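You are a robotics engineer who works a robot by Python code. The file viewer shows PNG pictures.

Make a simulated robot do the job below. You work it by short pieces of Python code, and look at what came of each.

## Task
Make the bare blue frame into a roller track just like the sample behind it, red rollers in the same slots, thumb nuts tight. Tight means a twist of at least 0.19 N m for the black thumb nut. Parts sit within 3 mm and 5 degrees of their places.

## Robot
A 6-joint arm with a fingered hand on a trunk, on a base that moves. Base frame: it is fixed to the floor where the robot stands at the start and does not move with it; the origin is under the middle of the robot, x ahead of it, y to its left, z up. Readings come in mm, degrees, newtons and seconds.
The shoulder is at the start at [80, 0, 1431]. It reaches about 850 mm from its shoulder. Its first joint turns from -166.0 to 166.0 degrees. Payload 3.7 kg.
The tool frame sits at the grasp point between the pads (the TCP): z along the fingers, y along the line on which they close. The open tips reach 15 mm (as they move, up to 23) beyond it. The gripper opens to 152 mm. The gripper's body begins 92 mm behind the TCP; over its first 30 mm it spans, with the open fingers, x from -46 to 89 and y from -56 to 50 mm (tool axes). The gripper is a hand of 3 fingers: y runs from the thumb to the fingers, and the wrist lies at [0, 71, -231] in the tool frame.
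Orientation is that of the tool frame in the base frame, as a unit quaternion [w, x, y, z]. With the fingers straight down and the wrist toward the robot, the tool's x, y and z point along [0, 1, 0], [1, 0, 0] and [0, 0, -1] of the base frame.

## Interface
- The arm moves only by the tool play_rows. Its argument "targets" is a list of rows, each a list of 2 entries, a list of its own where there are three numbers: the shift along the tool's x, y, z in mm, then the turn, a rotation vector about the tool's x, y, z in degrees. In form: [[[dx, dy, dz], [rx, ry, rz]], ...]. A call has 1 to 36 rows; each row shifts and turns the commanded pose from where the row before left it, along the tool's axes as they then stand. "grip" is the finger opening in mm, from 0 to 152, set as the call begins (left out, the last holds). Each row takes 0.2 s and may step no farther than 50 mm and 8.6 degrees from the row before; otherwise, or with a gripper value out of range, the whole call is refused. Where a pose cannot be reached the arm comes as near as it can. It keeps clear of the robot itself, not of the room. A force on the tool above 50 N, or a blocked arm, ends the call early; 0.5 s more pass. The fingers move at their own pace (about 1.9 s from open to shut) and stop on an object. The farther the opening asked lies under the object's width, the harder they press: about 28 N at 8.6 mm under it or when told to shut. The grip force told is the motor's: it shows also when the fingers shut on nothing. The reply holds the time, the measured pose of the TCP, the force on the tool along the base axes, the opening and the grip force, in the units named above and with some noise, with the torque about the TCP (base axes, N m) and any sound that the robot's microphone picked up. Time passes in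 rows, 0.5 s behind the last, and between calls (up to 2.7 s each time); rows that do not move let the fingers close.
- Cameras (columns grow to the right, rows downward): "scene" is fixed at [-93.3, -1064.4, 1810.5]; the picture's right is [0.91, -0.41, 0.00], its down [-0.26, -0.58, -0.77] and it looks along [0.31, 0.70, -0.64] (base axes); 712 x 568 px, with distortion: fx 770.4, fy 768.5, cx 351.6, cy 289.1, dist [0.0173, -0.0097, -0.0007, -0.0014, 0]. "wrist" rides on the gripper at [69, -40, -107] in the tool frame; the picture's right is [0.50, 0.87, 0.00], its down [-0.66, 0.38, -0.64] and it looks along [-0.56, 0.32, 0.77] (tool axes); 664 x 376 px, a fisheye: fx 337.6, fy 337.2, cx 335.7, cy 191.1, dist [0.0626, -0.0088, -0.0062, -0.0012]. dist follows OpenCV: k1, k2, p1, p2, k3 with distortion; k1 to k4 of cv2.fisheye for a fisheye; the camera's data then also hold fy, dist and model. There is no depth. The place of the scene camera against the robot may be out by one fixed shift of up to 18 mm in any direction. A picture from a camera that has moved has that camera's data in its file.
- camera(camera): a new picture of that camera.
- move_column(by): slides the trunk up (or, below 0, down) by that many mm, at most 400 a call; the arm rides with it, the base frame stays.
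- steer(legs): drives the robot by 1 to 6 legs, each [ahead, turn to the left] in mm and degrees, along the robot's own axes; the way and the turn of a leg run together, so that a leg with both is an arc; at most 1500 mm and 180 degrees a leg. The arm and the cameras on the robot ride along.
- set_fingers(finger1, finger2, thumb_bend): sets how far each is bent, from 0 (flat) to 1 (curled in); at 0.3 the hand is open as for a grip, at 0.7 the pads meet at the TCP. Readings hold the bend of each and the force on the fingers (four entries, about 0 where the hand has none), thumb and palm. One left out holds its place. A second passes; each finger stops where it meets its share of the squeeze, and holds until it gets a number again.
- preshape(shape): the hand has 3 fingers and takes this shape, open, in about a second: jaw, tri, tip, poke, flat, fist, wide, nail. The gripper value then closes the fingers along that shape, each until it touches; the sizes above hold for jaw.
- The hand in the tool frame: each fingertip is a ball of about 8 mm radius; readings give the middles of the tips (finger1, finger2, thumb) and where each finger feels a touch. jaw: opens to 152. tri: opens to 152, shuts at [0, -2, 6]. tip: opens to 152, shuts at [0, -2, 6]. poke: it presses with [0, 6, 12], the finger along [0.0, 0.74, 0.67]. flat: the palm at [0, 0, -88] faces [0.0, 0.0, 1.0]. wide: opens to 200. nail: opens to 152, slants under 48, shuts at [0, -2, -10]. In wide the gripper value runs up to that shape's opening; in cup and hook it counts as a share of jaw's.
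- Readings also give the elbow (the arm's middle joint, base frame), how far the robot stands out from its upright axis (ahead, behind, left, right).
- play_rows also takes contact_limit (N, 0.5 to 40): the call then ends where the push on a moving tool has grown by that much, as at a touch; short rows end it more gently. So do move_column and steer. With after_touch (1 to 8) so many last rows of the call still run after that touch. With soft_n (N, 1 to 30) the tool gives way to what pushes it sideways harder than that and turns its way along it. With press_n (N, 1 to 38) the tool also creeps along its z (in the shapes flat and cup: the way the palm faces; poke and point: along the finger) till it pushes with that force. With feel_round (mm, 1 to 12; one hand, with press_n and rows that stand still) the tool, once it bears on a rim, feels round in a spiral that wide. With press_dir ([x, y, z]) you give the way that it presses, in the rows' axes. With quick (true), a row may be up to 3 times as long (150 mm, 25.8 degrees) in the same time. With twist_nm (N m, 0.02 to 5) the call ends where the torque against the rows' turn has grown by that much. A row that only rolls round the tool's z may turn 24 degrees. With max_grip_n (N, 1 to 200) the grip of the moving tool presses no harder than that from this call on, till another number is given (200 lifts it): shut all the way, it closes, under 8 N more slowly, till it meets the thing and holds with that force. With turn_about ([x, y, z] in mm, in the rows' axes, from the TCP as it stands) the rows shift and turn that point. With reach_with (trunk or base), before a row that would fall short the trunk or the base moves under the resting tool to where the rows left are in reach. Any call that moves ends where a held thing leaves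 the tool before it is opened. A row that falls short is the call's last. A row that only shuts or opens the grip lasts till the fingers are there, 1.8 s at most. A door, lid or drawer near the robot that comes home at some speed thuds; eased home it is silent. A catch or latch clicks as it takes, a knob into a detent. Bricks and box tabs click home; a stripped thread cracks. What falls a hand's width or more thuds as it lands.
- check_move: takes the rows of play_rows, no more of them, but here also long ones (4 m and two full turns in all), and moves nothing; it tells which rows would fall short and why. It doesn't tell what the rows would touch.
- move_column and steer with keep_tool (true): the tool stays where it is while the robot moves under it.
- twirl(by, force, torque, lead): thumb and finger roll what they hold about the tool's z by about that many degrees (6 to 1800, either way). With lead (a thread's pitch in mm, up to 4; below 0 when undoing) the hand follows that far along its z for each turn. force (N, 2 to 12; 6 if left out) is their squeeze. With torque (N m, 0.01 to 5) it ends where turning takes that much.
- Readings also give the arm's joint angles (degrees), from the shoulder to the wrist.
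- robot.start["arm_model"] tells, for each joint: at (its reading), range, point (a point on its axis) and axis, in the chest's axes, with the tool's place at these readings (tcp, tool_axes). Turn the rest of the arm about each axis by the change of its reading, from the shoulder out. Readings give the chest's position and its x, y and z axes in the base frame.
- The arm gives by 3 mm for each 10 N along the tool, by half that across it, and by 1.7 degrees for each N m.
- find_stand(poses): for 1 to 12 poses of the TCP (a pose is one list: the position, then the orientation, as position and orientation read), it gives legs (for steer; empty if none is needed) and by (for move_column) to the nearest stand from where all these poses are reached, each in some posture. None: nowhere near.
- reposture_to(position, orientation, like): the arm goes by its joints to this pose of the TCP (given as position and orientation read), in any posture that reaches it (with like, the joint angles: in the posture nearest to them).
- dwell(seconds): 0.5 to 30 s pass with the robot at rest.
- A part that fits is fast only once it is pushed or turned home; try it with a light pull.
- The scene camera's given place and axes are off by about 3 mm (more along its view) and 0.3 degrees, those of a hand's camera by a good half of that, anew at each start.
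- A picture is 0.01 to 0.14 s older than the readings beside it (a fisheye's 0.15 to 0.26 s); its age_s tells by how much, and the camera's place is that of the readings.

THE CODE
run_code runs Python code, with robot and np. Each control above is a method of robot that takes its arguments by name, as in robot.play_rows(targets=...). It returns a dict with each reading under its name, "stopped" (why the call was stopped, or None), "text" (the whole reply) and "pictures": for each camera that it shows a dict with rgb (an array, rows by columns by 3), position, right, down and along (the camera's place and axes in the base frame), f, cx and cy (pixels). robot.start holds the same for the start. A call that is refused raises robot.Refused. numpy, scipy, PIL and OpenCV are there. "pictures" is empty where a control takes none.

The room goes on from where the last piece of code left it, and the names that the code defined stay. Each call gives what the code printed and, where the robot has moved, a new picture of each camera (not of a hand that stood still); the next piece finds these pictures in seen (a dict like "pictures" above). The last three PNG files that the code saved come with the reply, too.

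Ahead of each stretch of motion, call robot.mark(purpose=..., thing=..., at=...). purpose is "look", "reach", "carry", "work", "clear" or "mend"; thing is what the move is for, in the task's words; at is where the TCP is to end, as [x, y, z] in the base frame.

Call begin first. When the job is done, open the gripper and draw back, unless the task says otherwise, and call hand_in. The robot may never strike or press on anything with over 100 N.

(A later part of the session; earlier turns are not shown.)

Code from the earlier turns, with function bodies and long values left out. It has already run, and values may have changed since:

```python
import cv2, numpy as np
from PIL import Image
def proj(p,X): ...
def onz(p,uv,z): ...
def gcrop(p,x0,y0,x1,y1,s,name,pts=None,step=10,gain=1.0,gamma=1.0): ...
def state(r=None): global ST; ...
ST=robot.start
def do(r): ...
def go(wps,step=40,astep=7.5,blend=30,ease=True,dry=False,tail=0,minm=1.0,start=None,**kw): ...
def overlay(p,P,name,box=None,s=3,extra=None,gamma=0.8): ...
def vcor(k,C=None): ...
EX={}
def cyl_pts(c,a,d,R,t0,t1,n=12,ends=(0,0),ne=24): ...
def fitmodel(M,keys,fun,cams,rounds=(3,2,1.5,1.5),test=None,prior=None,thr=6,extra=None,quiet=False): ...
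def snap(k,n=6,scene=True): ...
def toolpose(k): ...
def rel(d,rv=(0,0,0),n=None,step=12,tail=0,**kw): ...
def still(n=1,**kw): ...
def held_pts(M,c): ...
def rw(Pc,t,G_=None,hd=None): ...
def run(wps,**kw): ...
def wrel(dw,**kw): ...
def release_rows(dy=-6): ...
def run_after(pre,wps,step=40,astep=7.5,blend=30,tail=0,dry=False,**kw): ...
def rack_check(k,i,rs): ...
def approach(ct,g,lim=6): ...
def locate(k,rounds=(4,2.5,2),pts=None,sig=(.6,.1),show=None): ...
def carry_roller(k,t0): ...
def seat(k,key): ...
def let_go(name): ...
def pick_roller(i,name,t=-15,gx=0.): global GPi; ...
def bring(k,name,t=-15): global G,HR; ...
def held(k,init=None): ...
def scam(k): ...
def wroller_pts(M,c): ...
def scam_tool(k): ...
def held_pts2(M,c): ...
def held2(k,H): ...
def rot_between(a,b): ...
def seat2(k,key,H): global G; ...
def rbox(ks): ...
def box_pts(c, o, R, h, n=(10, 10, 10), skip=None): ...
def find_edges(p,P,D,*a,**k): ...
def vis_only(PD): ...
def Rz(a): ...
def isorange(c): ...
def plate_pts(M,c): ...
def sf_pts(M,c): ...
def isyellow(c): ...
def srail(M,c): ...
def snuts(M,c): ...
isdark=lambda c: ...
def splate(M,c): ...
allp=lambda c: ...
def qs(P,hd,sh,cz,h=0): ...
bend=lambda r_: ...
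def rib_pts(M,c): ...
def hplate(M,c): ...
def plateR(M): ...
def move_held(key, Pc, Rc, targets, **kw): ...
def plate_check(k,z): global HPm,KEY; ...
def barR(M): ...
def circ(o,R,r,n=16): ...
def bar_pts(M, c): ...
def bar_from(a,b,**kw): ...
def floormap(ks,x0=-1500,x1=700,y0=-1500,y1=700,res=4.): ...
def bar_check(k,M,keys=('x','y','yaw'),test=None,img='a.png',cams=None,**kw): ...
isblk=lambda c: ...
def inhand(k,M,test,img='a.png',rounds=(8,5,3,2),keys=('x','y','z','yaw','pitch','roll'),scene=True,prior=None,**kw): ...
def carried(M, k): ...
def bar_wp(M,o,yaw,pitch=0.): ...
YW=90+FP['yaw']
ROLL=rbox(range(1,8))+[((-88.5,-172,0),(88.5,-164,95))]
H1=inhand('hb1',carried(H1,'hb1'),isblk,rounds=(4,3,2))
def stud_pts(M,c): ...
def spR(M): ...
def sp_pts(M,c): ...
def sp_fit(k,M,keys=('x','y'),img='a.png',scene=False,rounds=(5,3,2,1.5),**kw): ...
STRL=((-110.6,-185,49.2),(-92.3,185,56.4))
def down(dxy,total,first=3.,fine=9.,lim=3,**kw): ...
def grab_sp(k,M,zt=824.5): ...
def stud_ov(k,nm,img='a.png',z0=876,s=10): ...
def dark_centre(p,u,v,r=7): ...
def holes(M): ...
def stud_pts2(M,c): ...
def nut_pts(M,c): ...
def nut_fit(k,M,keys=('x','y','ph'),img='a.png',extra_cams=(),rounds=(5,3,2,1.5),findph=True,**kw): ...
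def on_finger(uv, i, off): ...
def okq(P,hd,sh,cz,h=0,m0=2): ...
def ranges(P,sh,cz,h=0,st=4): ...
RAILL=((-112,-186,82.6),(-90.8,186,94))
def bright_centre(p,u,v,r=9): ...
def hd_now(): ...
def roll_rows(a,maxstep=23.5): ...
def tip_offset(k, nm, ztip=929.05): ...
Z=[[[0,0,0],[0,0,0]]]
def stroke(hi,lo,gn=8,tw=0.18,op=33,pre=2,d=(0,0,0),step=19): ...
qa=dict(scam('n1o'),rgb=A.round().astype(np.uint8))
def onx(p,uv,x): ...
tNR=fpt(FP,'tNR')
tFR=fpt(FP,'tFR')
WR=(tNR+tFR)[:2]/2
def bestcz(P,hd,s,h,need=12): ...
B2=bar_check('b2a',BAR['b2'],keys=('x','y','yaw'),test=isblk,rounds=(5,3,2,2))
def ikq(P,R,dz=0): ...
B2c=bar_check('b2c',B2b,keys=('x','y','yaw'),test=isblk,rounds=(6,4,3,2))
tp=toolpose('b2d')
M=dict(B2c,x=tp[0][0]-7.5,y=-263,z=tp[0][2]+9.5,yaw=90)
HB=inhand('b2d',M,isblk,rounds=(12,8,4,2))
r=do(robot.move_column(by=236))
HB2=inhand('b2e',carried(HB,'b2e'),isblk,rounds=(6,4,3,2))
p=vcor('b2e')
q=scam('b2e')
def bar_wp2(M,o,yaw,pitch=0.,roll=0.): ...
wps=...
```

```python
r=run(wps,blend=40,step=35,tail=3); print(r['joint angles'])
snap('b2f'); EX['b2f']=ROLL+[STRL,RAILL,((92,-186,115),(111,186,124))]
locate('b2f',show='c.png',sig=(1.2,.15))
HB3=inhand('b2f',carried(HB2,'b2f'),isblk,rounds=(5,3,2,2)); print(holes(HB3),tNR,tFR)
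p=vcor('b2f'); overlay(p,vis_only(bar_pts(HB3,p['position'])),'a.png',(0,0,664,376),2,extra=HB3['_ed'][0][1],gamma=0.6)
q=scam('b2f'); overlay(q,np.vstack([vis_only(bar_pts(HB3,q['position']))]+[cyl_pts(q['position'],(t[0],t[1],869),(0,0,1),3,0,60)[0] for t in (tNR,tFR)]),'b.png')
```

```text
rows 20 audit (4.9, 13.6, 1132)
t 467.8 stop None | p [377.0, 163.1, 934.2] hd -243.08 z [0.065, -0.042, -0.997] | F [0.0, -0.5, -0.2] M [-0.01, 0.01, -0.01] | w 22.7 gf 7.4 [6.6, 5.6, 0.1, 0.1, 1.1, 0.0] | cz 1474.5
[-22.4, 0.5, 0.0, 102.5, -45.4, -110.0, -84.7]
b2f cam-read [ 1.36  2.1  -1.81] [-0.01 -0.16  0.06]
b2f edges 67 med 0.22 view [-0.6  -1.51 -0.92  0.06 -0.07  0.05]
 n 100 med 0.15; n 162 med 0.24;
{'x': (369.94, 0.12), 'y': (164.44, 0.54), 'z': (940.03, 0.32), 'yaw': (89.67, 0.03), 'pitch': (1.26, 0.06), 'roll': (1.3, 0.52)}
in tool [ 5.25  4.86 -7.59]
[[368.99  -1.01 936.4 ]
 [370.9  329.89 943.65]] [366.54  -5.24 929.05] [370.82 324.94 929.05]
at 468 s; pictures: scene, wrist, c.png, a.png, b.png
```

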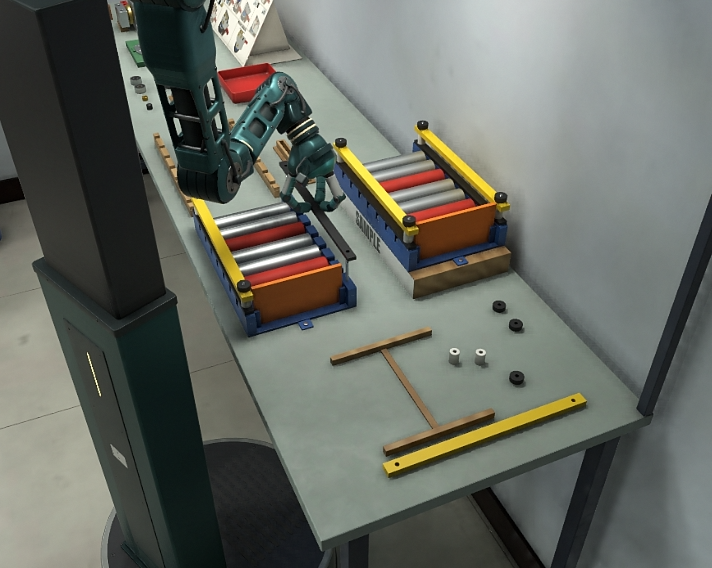

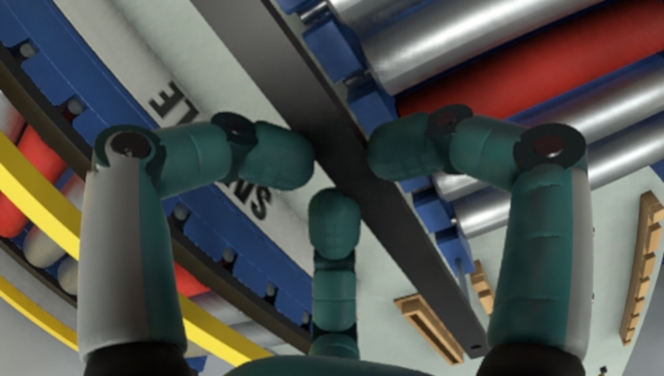

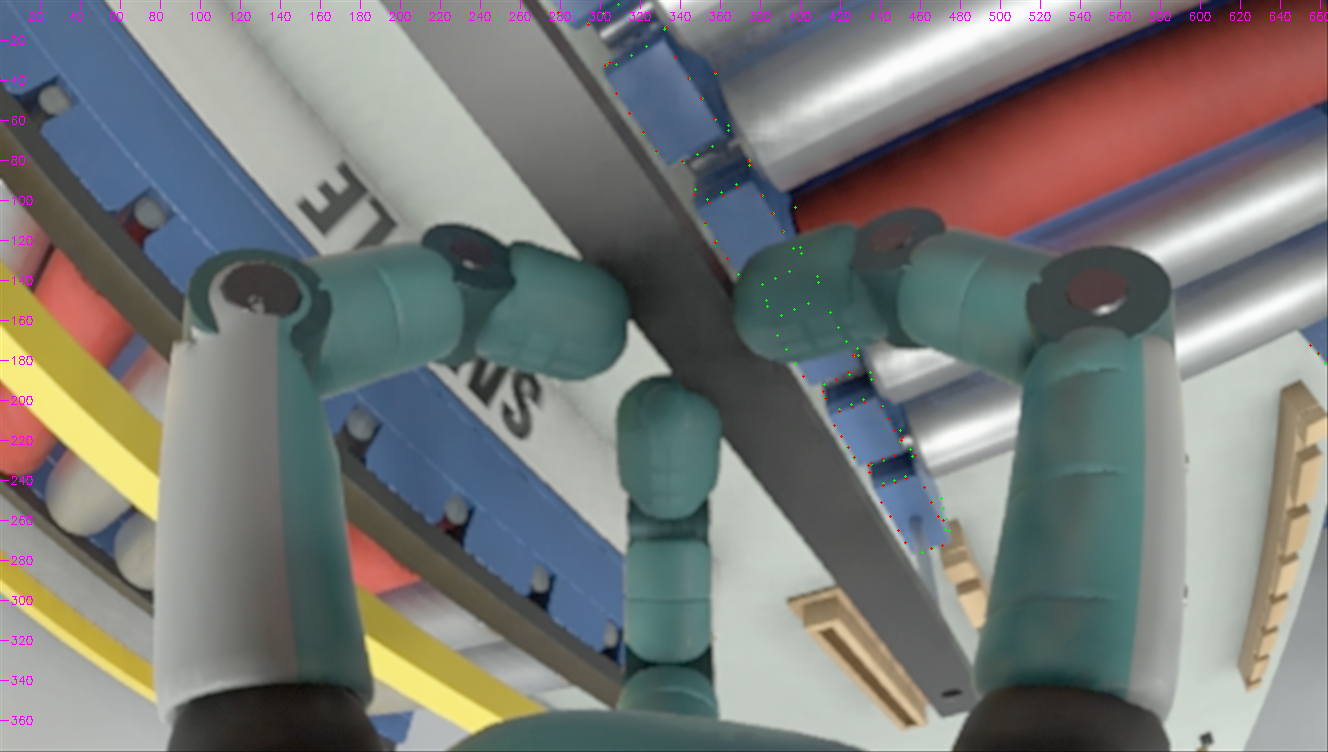

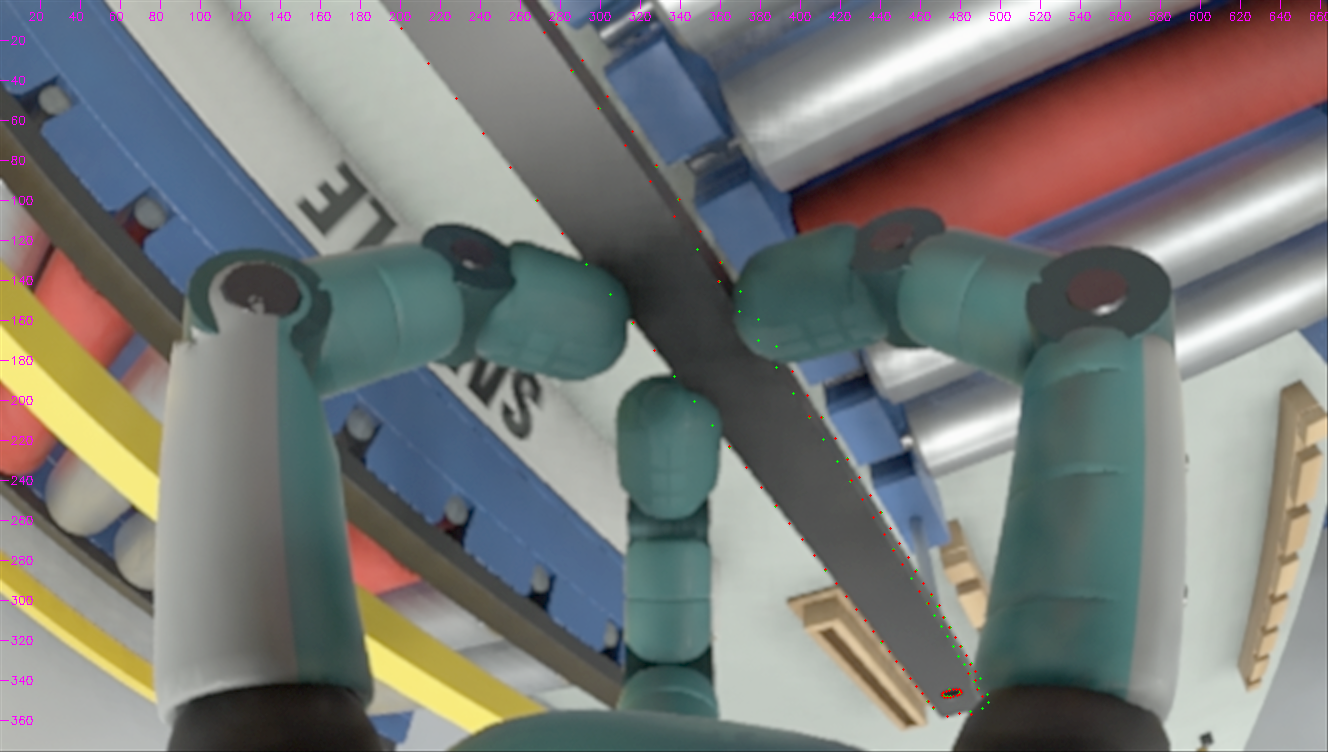

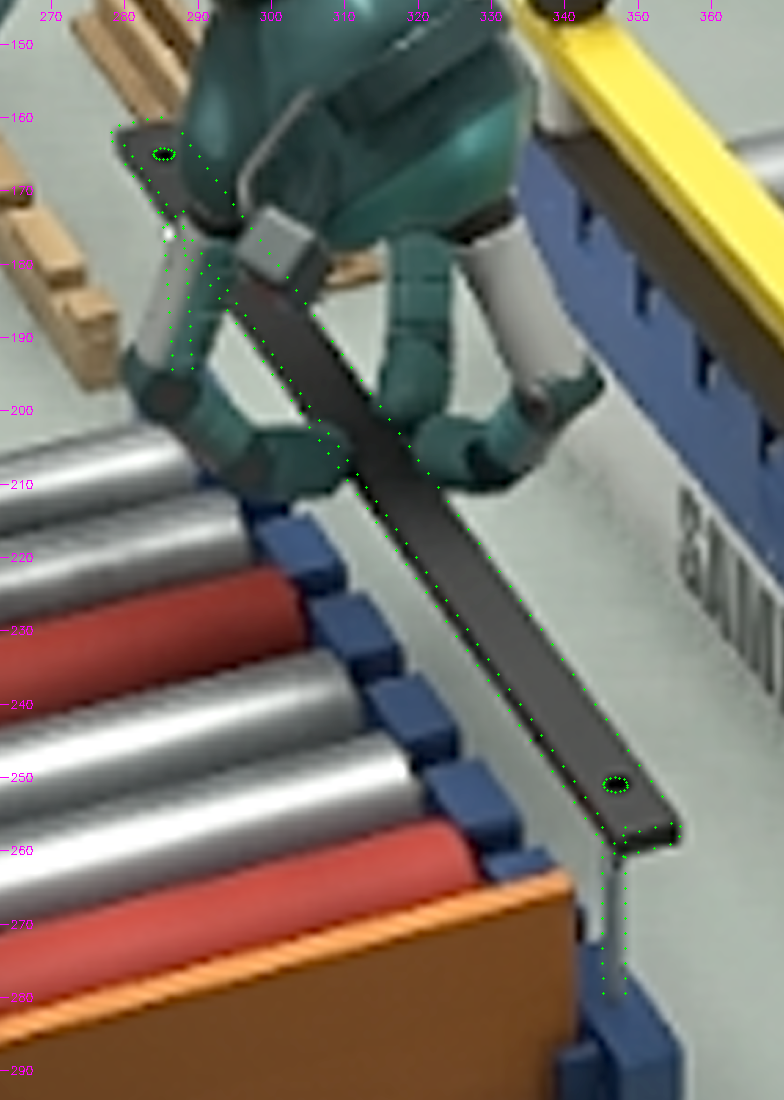

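```python
print('b2a'); m=fitmodel(dict(B2,z=827.0),['x','y','yaw','hw','t'],bar_pts,[vcor('b2a')],test=isblk,rounds=(2,1.5,1.5),thr=4)
print('b2c'); m=fitmodel(dict(B2c,z=827.0),['x','y','yaw','hw','t'],bar_pts,[vcor('b2c')],test=isblk,rounds=(2,1.5,1.5),thr=4)
print('hb1'); m=fitmodel(dict(H1,hs=165.1),['x','y','z','yaw','pitch','roll','hw','t','rh'],bar_pts,[vcor('hb1')],test=isblk,rounds=(2,1.5,1.5),thr=4,prior={'roll':1.5})
p=vcor('b2f'); q=scam('b2f')
for hw in (8.85,9.0,9.15):
    for cams in ([p],[p,q]):
        m=fitmodel(dict(HB3,hw=hw,hs=165.1,hl=185.1),['x','y','z','yaw','pitch','roll','t'],bar_pts,cams,test=isblk,rounds=(2,1.5,1.5),thr=4,prior={'roll':3,'t':.5},quiet=True)
        print(hw,len(cams),holes(m).round(1).tolist(),round(m['roll'],1),round(m['t'],1),(toolpose('b2f')[1].T@(np.array([m[a] for a in 'xyz'])-toolpose('b2f')[0])).round(1))
print(ST['fingertips'],ST['touch'])
```

```text
b2a
 n 114 med 0.11;
{'x': (683.58, 0.05), 'y': (-263.14, 0.22), 'yaw': (88.47, 0.03), 'hw': (9.05, 0.05), 't': (6.75, 0.21)}
b2c
 n 86 med 0.10;
{'x': (676.0, 0.05), 'y': (-263.32, 0.26), 'yaw': (89.1, 0.03), 'hw': (8.96, 0.05), 't': (6.73, 0.45)}
hb1
 n 106 med 0.15;
{'x': (166.52, 0.07), 'y': (163.38, 0.87), 'z': (942.98, 0.07), 'yaw': (89.41, 0.15), 'pitch': (-0.1, 0.18), 'roll': (2.45, 1.2), 'hw': (8.84, 0.16), 't': (7.58, 0.3), 'rh': (3.32, 0.08)}
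8.85 1 [[367.4, -4.9, 940.0], [370.0, 325.2, 945.7]] 1.2 6.7 [  8.2   1.4 -10.3]
8.85 2 [[367.7, -4.5, 939.3], [370.1, 325.7, 945.5]] 0.5 7.0 [ 7.8  1.7 -9.9]
9.0 1 [[368.1, -1.8, 938.4], [370.6, 328.3, 944.4]] 1.4 6.8 [ 6.3  4.  -9. ]
9.0 2 [[368.2, -3.3, 938.3], [370.3, 326.9, 945.0]] 1.5 6.6 [ 7.   2.7 -9.1]
9.15 1 [[368.8, 1.3, 936.8], [371.2, 331.4, 943.1]] 1.6 6.8 [ 4.3  6.6 -7.6]
9.15 2 [[368.7, -2.0, 937.2], [370.5, 328.1, 944.4]] 2.5 6.3 [ 6.2  3.7 -8.4]
[[19.9, 10.4, -10.3], [-11.7, 7.1, -11.4], [0.1, -17.7, -11.8]] [[14.3, 9.9, -8.5], [-6.3, 8.8, -6.5], [4.5, -12.9, -6.3]]
at 468 s; pictures: none, as the robot has not moved
```

```python
HB4=inhand('b2f',dict(HB3,hw=9.0,hs=165.1,hl=185.1,t=7.0),isblk,rounds=(2,1.5,1.5),prior={'roll':2})
o=np.array([HB4[a] for a in 'xyz']); o[1]+=0.5
r=move_held('b2f',o,barR(HB4),[((WR[0],WR[1],939.5),barR(dict(yaw=YW,pitch=0,roll=HB4['roll'])))],tail=2)
snap('b2g'); EX['b2g']=EX['b2f']; locate('b2g',sig=(1.2,.15))
HB5=inhand('b2g',carried(HB4,'b2g'),isblk,rounds=(3,2,1.5),prior={'roll':2}); print(holes(HB5),tNR,tFR)
def holes_ov(k,M):
    p=vcor(k); q=scam(k)
    def PP(c): return np.vstack([vis_only(bar_pts(M,c))]+[cyl_pts(c,(t[0],t[1],869),(0,0,1),3,0,60,n=14)[0] for t in (tNR,tFR)])
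    out=[]
    for cam,X,w,s in ((p,tFR-[0,0,12],45,7),(q,tNR,20,15.75)):
        u=proj(cam,[X])[0].astype(int); overlay(cam,PP(cam['position']),'t.png',(u[0]-w,u[1]-w,u[0]+w,u[1]+w),s,gamma=0.55); out.append(np.array(Image.open('t.png'))[:630,:630])
    Image.fromarray(np.hstack(out)).save('a.png')
holes_ov('b2g',HB5)
```

```text
n 104 med 0.14; n 137 med 0.14;
{'x': (369.45, 0.12), 'y': (162.58, 0.52), 'z': (941.15, 0.3), 'yaw': (89.65, 0.03), 'pitch': (1.2, 0.05), 'roll': (0.85, 0.48)}
in tool [ 6.49  3.34 -8.66]
t 468.5 stop None | p [376.3, 160.5, 931.8] hd -243.76 z [0.068, -0.064, -0.996] | F [0.6, 0.1, 0.0] M [0.0, -0.01, -0.02] | w 22.7 gf 7.8 [6.7, 5.6, 0.0, 0.0, 1.0, 0.0] | cz 1474.5
b2g cam-read [0.94 0.65 0.26] [-0.17 -0.04 -0.24]
b2g edges 54 med 0.39 view [ 0.46 -0.35  1.16  0.01 -0.02  0.01]
 n 101 med 0.16; n 163 med 0.27;
{'x': (369.01, 0.14), 'y': (161.66, 0.56), 'z': (938.5, 0.33), 'yaw': (89.21, 0.03), 'pitch': (0.21, 0.05), 'roll': (-0.21, 0.51)}
in tool [ 6.56  2.99 -8.26]
[[366.72  -3.42 937.91]
 [371.29 326.74 939.1 ]] [366.54  -5.24 929.05] [370.82 324.94 929.05]
at 469 s; pictures: scene, wrist, t.png, a.png
```

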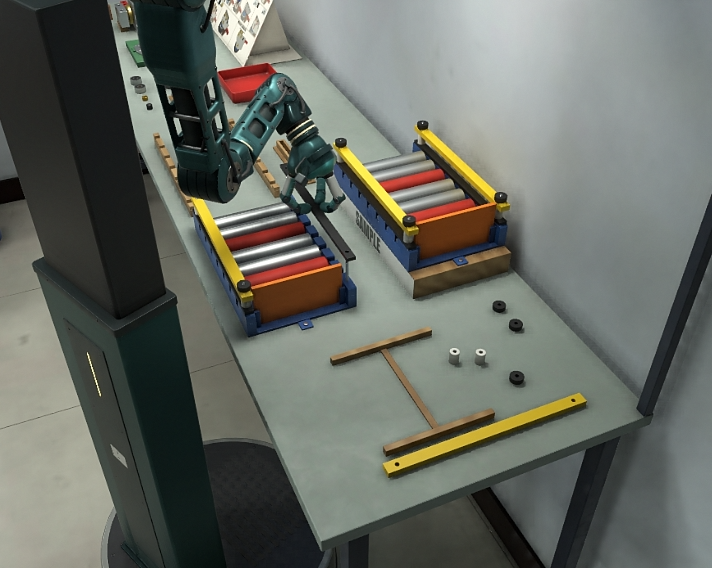

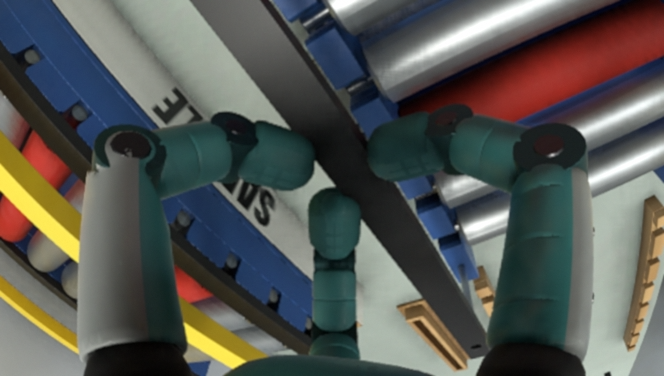

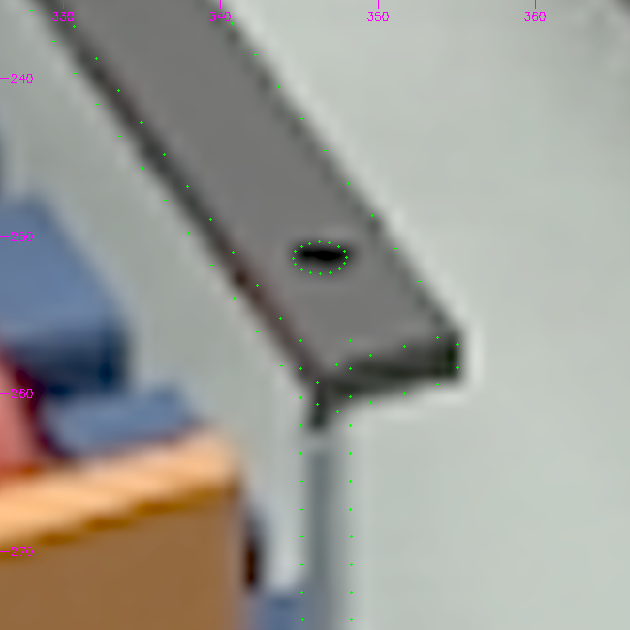

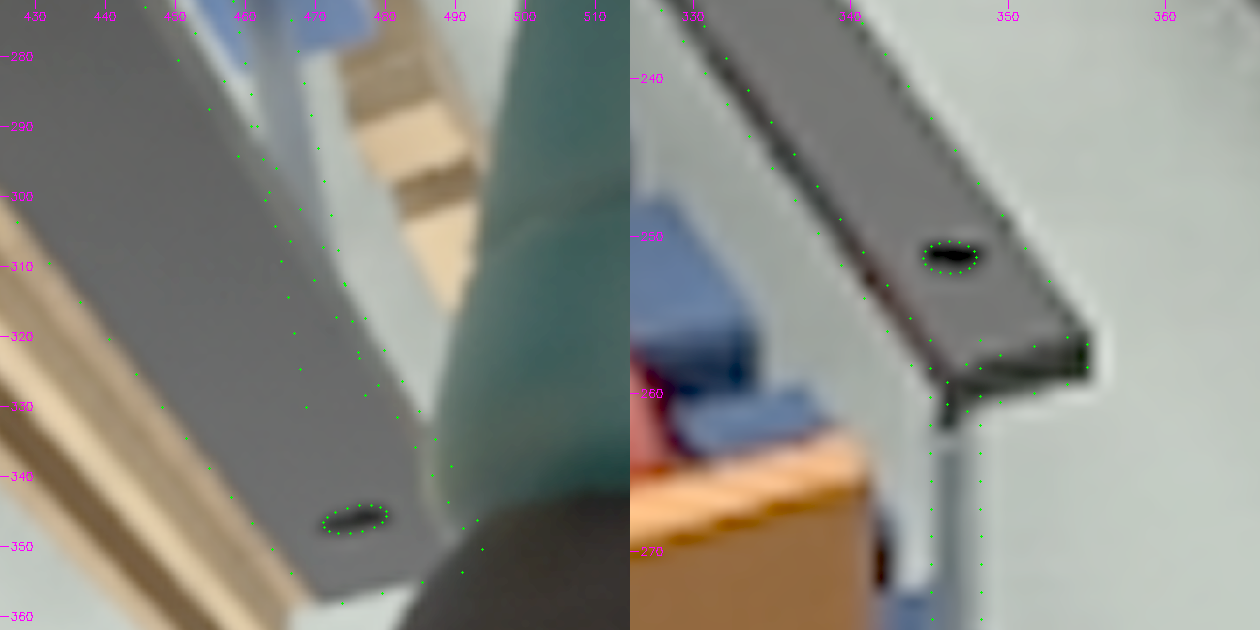

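```python
Rt=state()[1]
rows=[[(Rt.T@np.array(d)).tolist(),[0,0,0]] for d in ([-0.5,-1.3,-0.7],[0,0,-2.],[0,0,-2.5],[0,0,-2.5],[0,0,-2.5])]+Z*2
r=do(robot.play_rows(targets=rows,contact_limit=2.5))
snap('b2h'); EX['b2h']=ROLL+[STRL,RAILL,((92,-186,102),(111,186,111))]; locate('b2h',sig=(1.2,.15))
HB6=inhand('b2h',carried(HB5,'b2h'),isblk,rounds=(6,3,2,1.5),prior={'roll':2}); print(holes(HB6))
holes_ov('b2h',HB6)
```

```text
t 469.8 stop stopped in row 4: the force on the tool changed by as much as was asked; the commanded pose now lies on the row's line, as far along as the tool got | p [376.3, 159.3, 930.5] hd -243.76 z [0.068, -0.064, -0.996] | F [-0.3, 0.4, -0.1] M [-0.01, 0.01, 0.01] | w 22.7 gf 8.4 [7.1, 5.8, 0.0, 0.0, 1.5, 0.1] | cz 1474.5
b2h cam-read [-0.43  0.42 -2.25] [-0.14  0.05 -0.12]
b2h edges 50 med 0.32 view [ 0.55 -0.33  1.28  0.02  0.03 -0.03]
 n 101 med 0.16; n 161 med 0.39;
{'x': (367.85, 0.13), 'y': (160.19, 0.56), 'z': (936.71, 0.33), 'yaw': (89.19, 0.03), 'pitch': (0.15, 0.05), 'roll': (0.49, 0.5)}
in tool [ 6.99  2.78 -9.12]
[[365.53  -4.9  936.28]
 [370.17 325.27 937.13]]
at 470 s; pictures: scene, wrist, t.png, a.png
```

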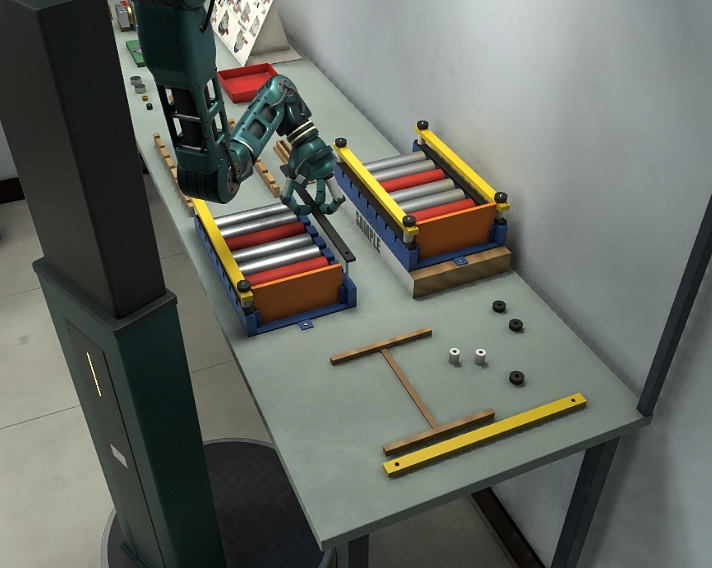

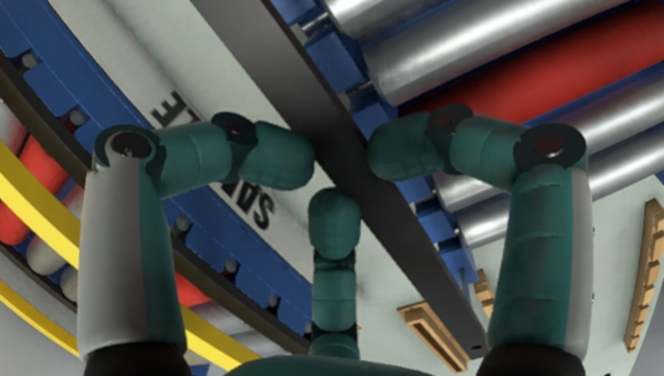

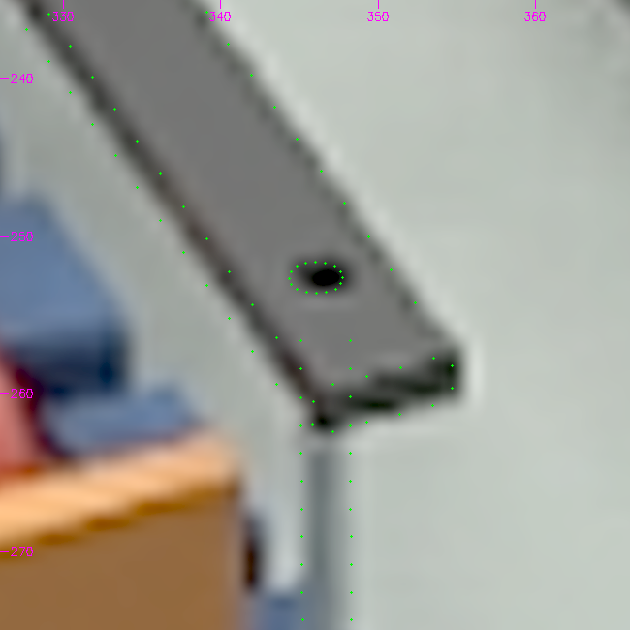

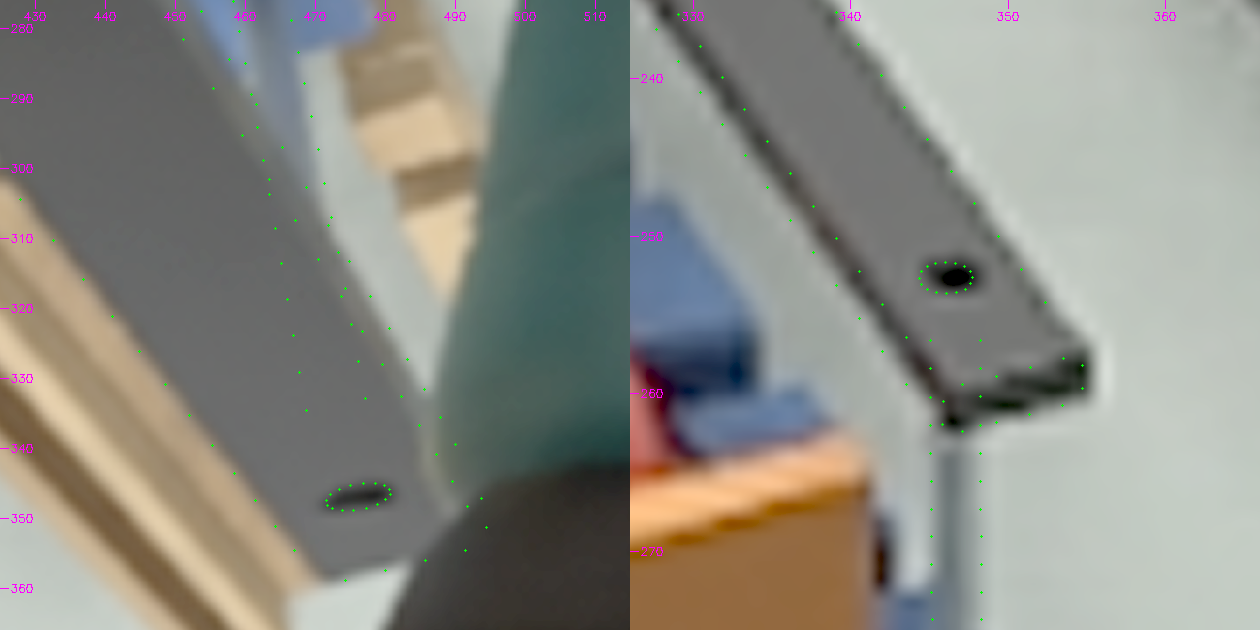

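```python
dn=(state()[1].T@np.array([0,0,-1.])).tolist()
r=still(7,press_n=2.5,press_dir=dn)
snap('b2i'); EX['b2i']=EX['b2h']; locate('b2i',sig=(1.2,.15))
HB7=inhand('b2i',carried(HB6,'b2i'),isblk,rounds=(6,3,2,1.5),prior={'roll':2}); print(holes(HB7))
holes_ov('b2i',HB7)
```

```text
t 471.3 stop None | p [377.5, 158.1, 929.3] hd -243.76 z [0.068, -0.064, -0.996] | F [0.0, 0.1, 3.7] M [-0.02, 0.02, 0.0] | w 22.7 gf 8.1 [8.1, 6.4, 0.2, 0.0, 1.6, 0.0] | cz 1474.5
b2i cam-read [-0.3   1.97 -0.47] [-0.13 -0.02 -0.1 ]
b2i edges 46 med 0.20 view [ 0.82 -0.38  1.06  0.03  0.08 -0.06]
 n 103 med 0.17; n 161 med 0.28;
{'x': (368.93, 0.13), 'y': (160.76, 0.56), 'z': (935.92, 0.33), 'yaw': (89.25, 0.03), 'pitch': (0.17, 0.05), 'roll': (0.08, 0.5)}
in tool [ 6.36  3.59 -8.6 ]
[[366.76  -4.32 935.43]
 [371.1  325.85 936.42]]
at 471 s; pictures: scene, wrist, t.png, a.png
```

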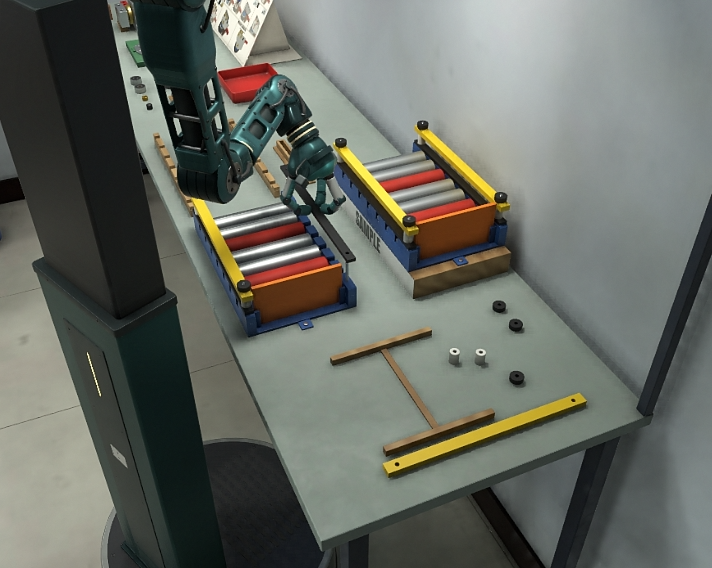

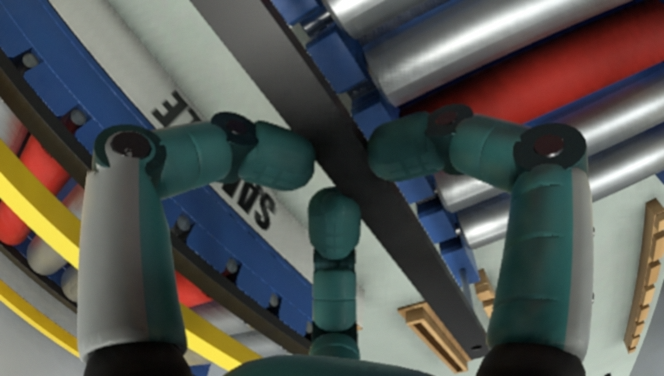

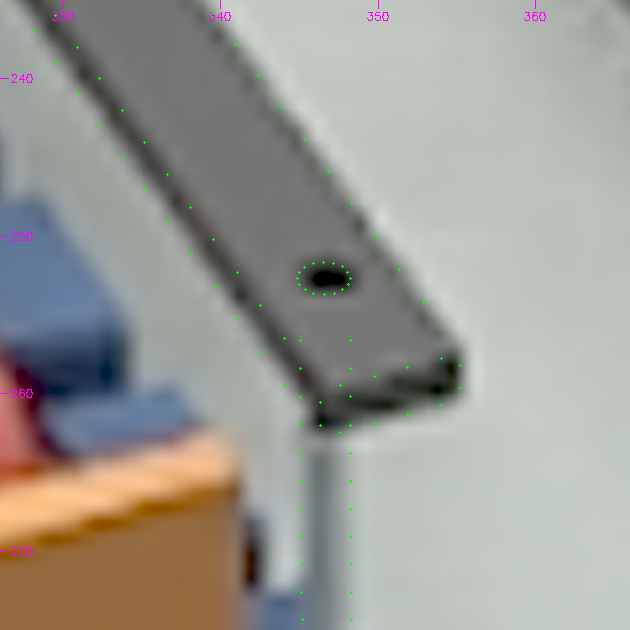

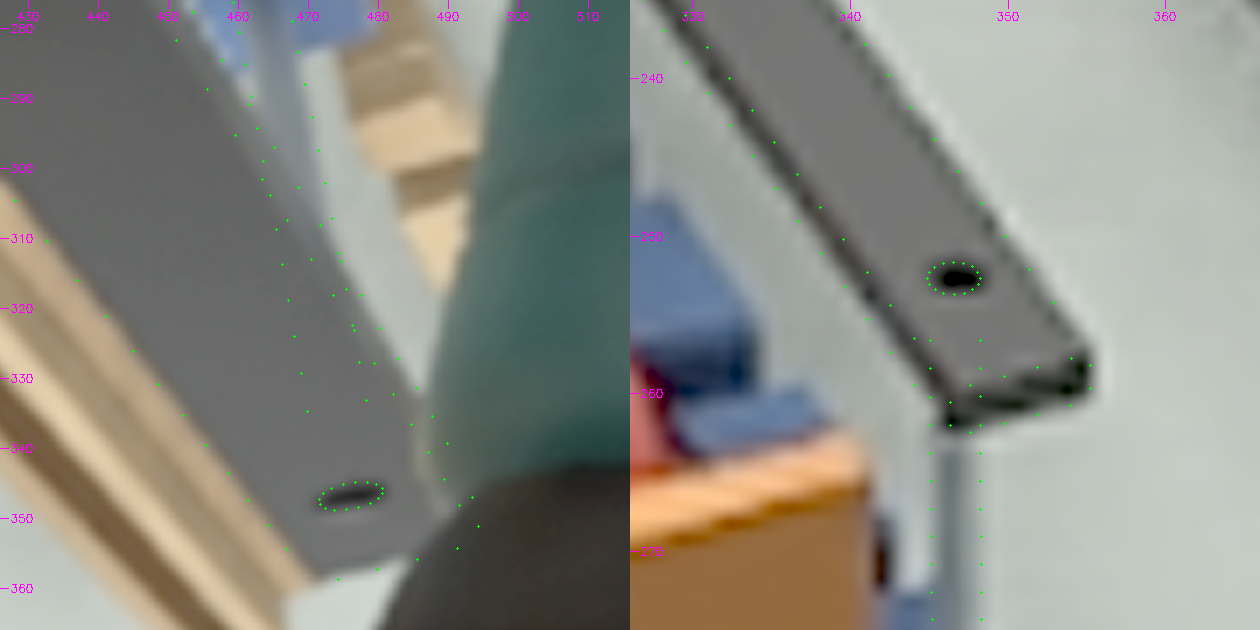

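```python
def slide(ds,pn=2.0,hold=4):
    Rt=state()[1]; dn=(Rt.T@np.array([0,0,-1.])).tolist()
    return do(robot.play_rows(targets=[[(Rt.T@np.array([d[0],d[1],0.])).tolist(),[0,0,0]] for d in ds]+Z*hold,press_n=pn,press_dir=dn))
z0=ST['position'][2]
r=slide([(-0.35,0.5),(-0.35,0.5),(0,0.5)]); print(z0-r['position'][2])
```

```text
t 472.9 stop None | p [376.6, 159.3, 928.7] hd -243.76 z [0.068, -0.064, -0.996] | F [1.4, 0.9, 1.8] M [-0.01, -0.02, 0.01] | w 22.3 gf 8.0 [7.6, 6.5, 0.0, 0.1, 2.2, 0.0] | cz 1474.5
0.599999999999909
at 473 s; pictures: scene, wrist
```

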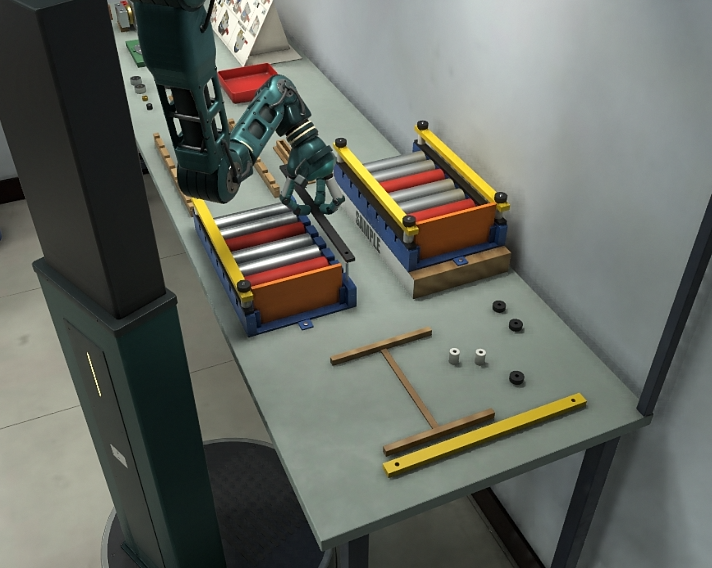

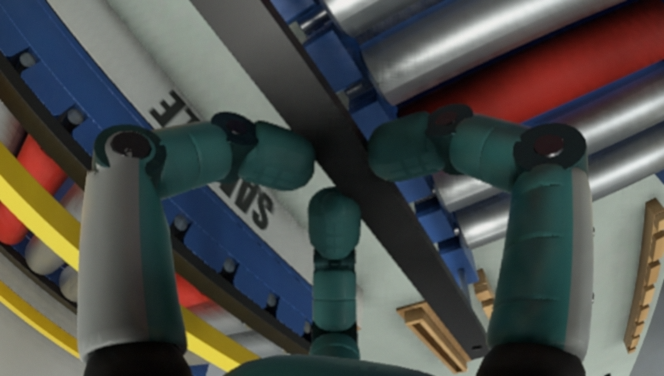

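```python
snap('b2j',n=10); EX['b2j']=EX['b2h']; locate('b2j',sig=(1.2,.15))
def meas(k):
    p=vcor(k); q=scam(k)
    hn=dark_centre(q,346.6,252.6,3); hf=dark_centre(q,285.3,167,2); 
    u=proj(p,holes(HB7)[1])[0]; g=p['rgb'].astype(float).sum(2); a=g[int(u[1])-5:int(u[1])+6,int(u[0])-7:int(u[0])+8]; w=np.clip(np.percentile(a,70)-a-6,0,None); yy,xx=np.mgrid[int(u[1])-5:int(u[1])+6,int(u[0])-7:int(u[0])+8]; wf=np.array([(w*xx).sum(),(w*yy).sum()])/w.sum()
    print(k,hn.round(2),hf.round(2),wf.round(2),'| near',onz(q,[hn],936.5)[0,:2]-tNR[:2],'far(scene)',onz(q,[hf],936.5)[0,:2]-tFR[:2],'far(wrist)',onz(p,[wf],936.5)[0,:2]-tFR[:2])
for k in ('b2h','b2i','b2j'): meas(k)
# check of the scene camera on the bare stud tips and on the left strip, which went on well
q=scam('y1d'); 
for t in (tNR,tFR):
    u=proj(q,[t])[0]; print(u)
Image.fromarray(np.hstack([gcrop(qa,int(u[0])-10,int(u[1])-8,int(u[0])+10,int(u[1])+32,20,None,pts=proj(qa,[t,t-[0,0,60.2]]),gamma=0.8,step=5) for t in (tNR,tFR) for u in [proj(qa,[t])[0]]])).save('a.png')
```

```text
b2j cam-read [ 0.28  1.21 -0.51] [-0.07 -0.09 -0.08]
b2j edges 53 med 0.24 view [ 0.1  -1.25 -0.84  0.05  0.08 -0.04]
b2h [346.63 252.46] [285.42 167.63] [476.33 346.91] | near [0.07 0.07] far(scene) [0.18 5.74] far(wrist) [-0.5   1.74]
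b2i [346.96 252.52] [285.27 168.03] [476.29 346.73] | near [ 0.56 -0.38] far(scene) [-0.7   4.32] far(wrist) [0.08 0.63]
b2j [346.  252.5] [285.99 167.32] [476.34 346.79] | near [-1.05  0.43] far(scene) [1.78 6.44] far(wrist) [-0.89  0.31]
[346.62 255.64]
[286.46 171.86]
at 473 s; pictures: a.png
```

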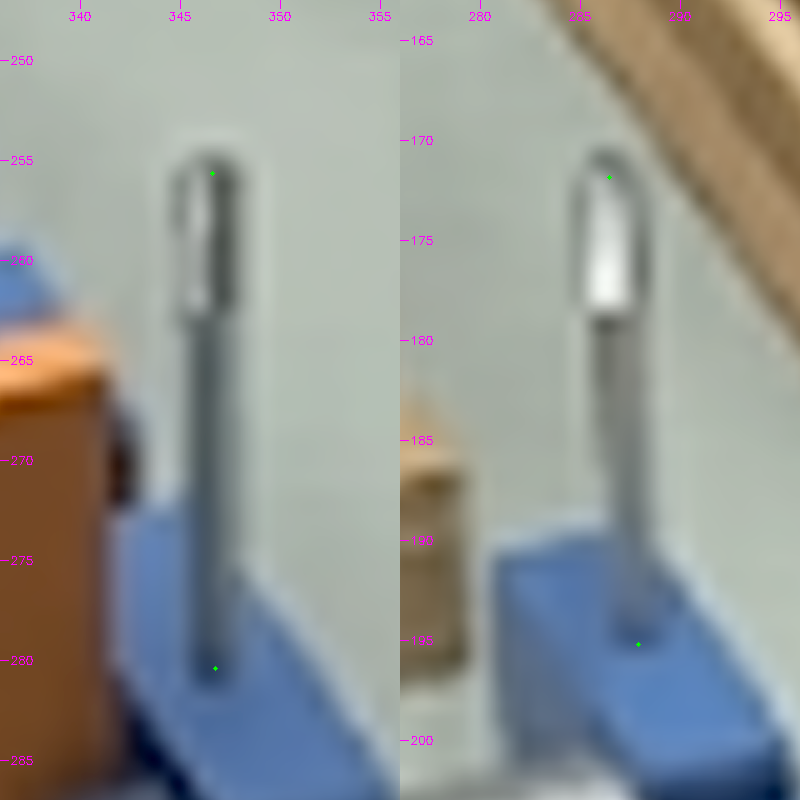

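```python
rowsI=[]
for k in ('b2h','b2i','b2j'):
    q=scam(k); o=[]
    for t in (tNR,tFR):
        u=proj(q,[t])[0]; o.append(gcrop(q,int(u[0])-12,int(u[1])-11,int(u[0])+12,int(u[1])+9,18,None,pts=proj(q,[t+[0,0,7.5]]),gamma=0.6,step=5))
    p=vcor(k); o.append(gcrop(p,452,322,500,362,9,None,pts=proj(p,[tFR+[0,0,7.5],tFR]),gamma=0.6,step=10))
    rowsI.append(np.hstack(o))
Image.fromarray(np.vstack(rowsI)).save('a.png')
```

```text
at 473 s; pictures: a.png
```

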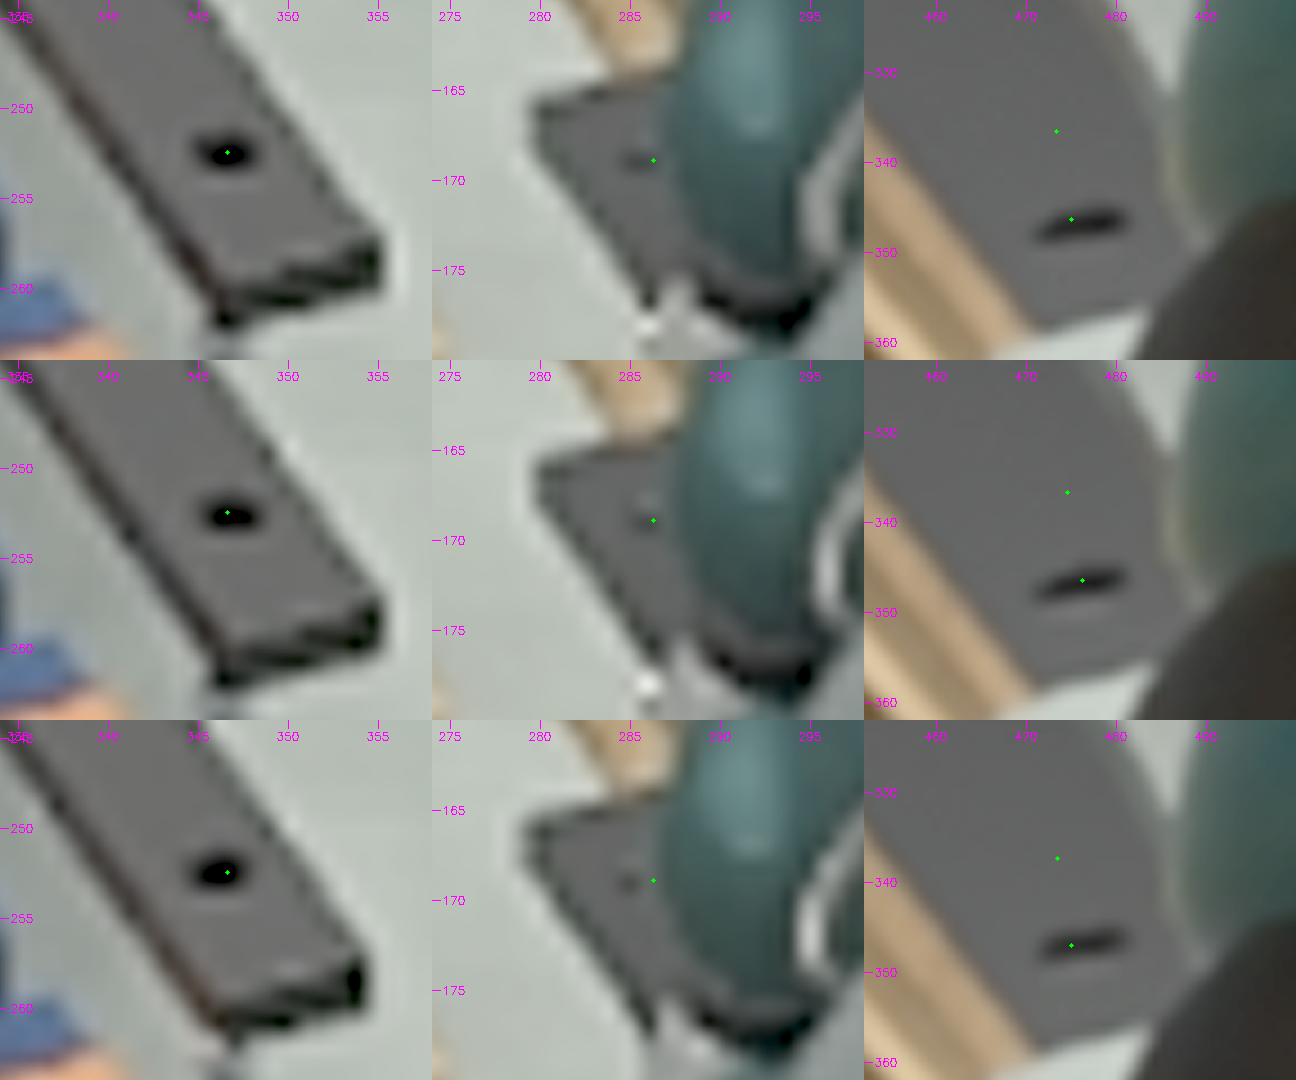

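```python
z0=ST['position'][2]
r=slide([(0.1,-0.5)]*6,hold=4); print(z0-r['position'][2])
snap('b2k',n=10); EX['b2k']=EX['b2h']; locate('b2k',sig=(1.2,.15))
HB8=inhand('b2k',carried(HB7,'b2k'),isblk,rounds=(6,3,2,1.5),prior={'roll':2}); print(holes(HB8))
holes_ov('b2k',HB8)
```

```text
t 475.2 stop None | p [376.5, 156.9, 928.9] hd -243.76 z [0.068, -0.064, -0.996] | F [-0.5, 0.2, 2.4] M [-0.02, 0.05, -0.01] | w 22.3 gf 7.8 [8.5, 6.8, 0.0, 0.1, 2.2, 0.0] | cz 1474.5
-0.1999999999999318
b2k cam-read [0.53 0.82 1.01] [-0.01  0.02 -0.1 ]
b2k edges 48 med 0.27 view [ 0.32 -0.65  0.1   0.04  0.04 -0.04]
 n 99 med 0.13; n 137 med 0.14;
{'x': (367.93, 0.12), 'y': (157.39, 0.53), 'z': (937.52, 0.31), 'yaw': (89.3, 0.03), 'pitch': (0.08, 0.05), 'roll': (0.63, 0.5)}
in tool [ 6.98  3.14 -9.22]
[[365.92  -7.7  937.29]
 [369.94 322.47 937.74]]
at 475 s; pictures: scene, wrist, t.png, a.png
```

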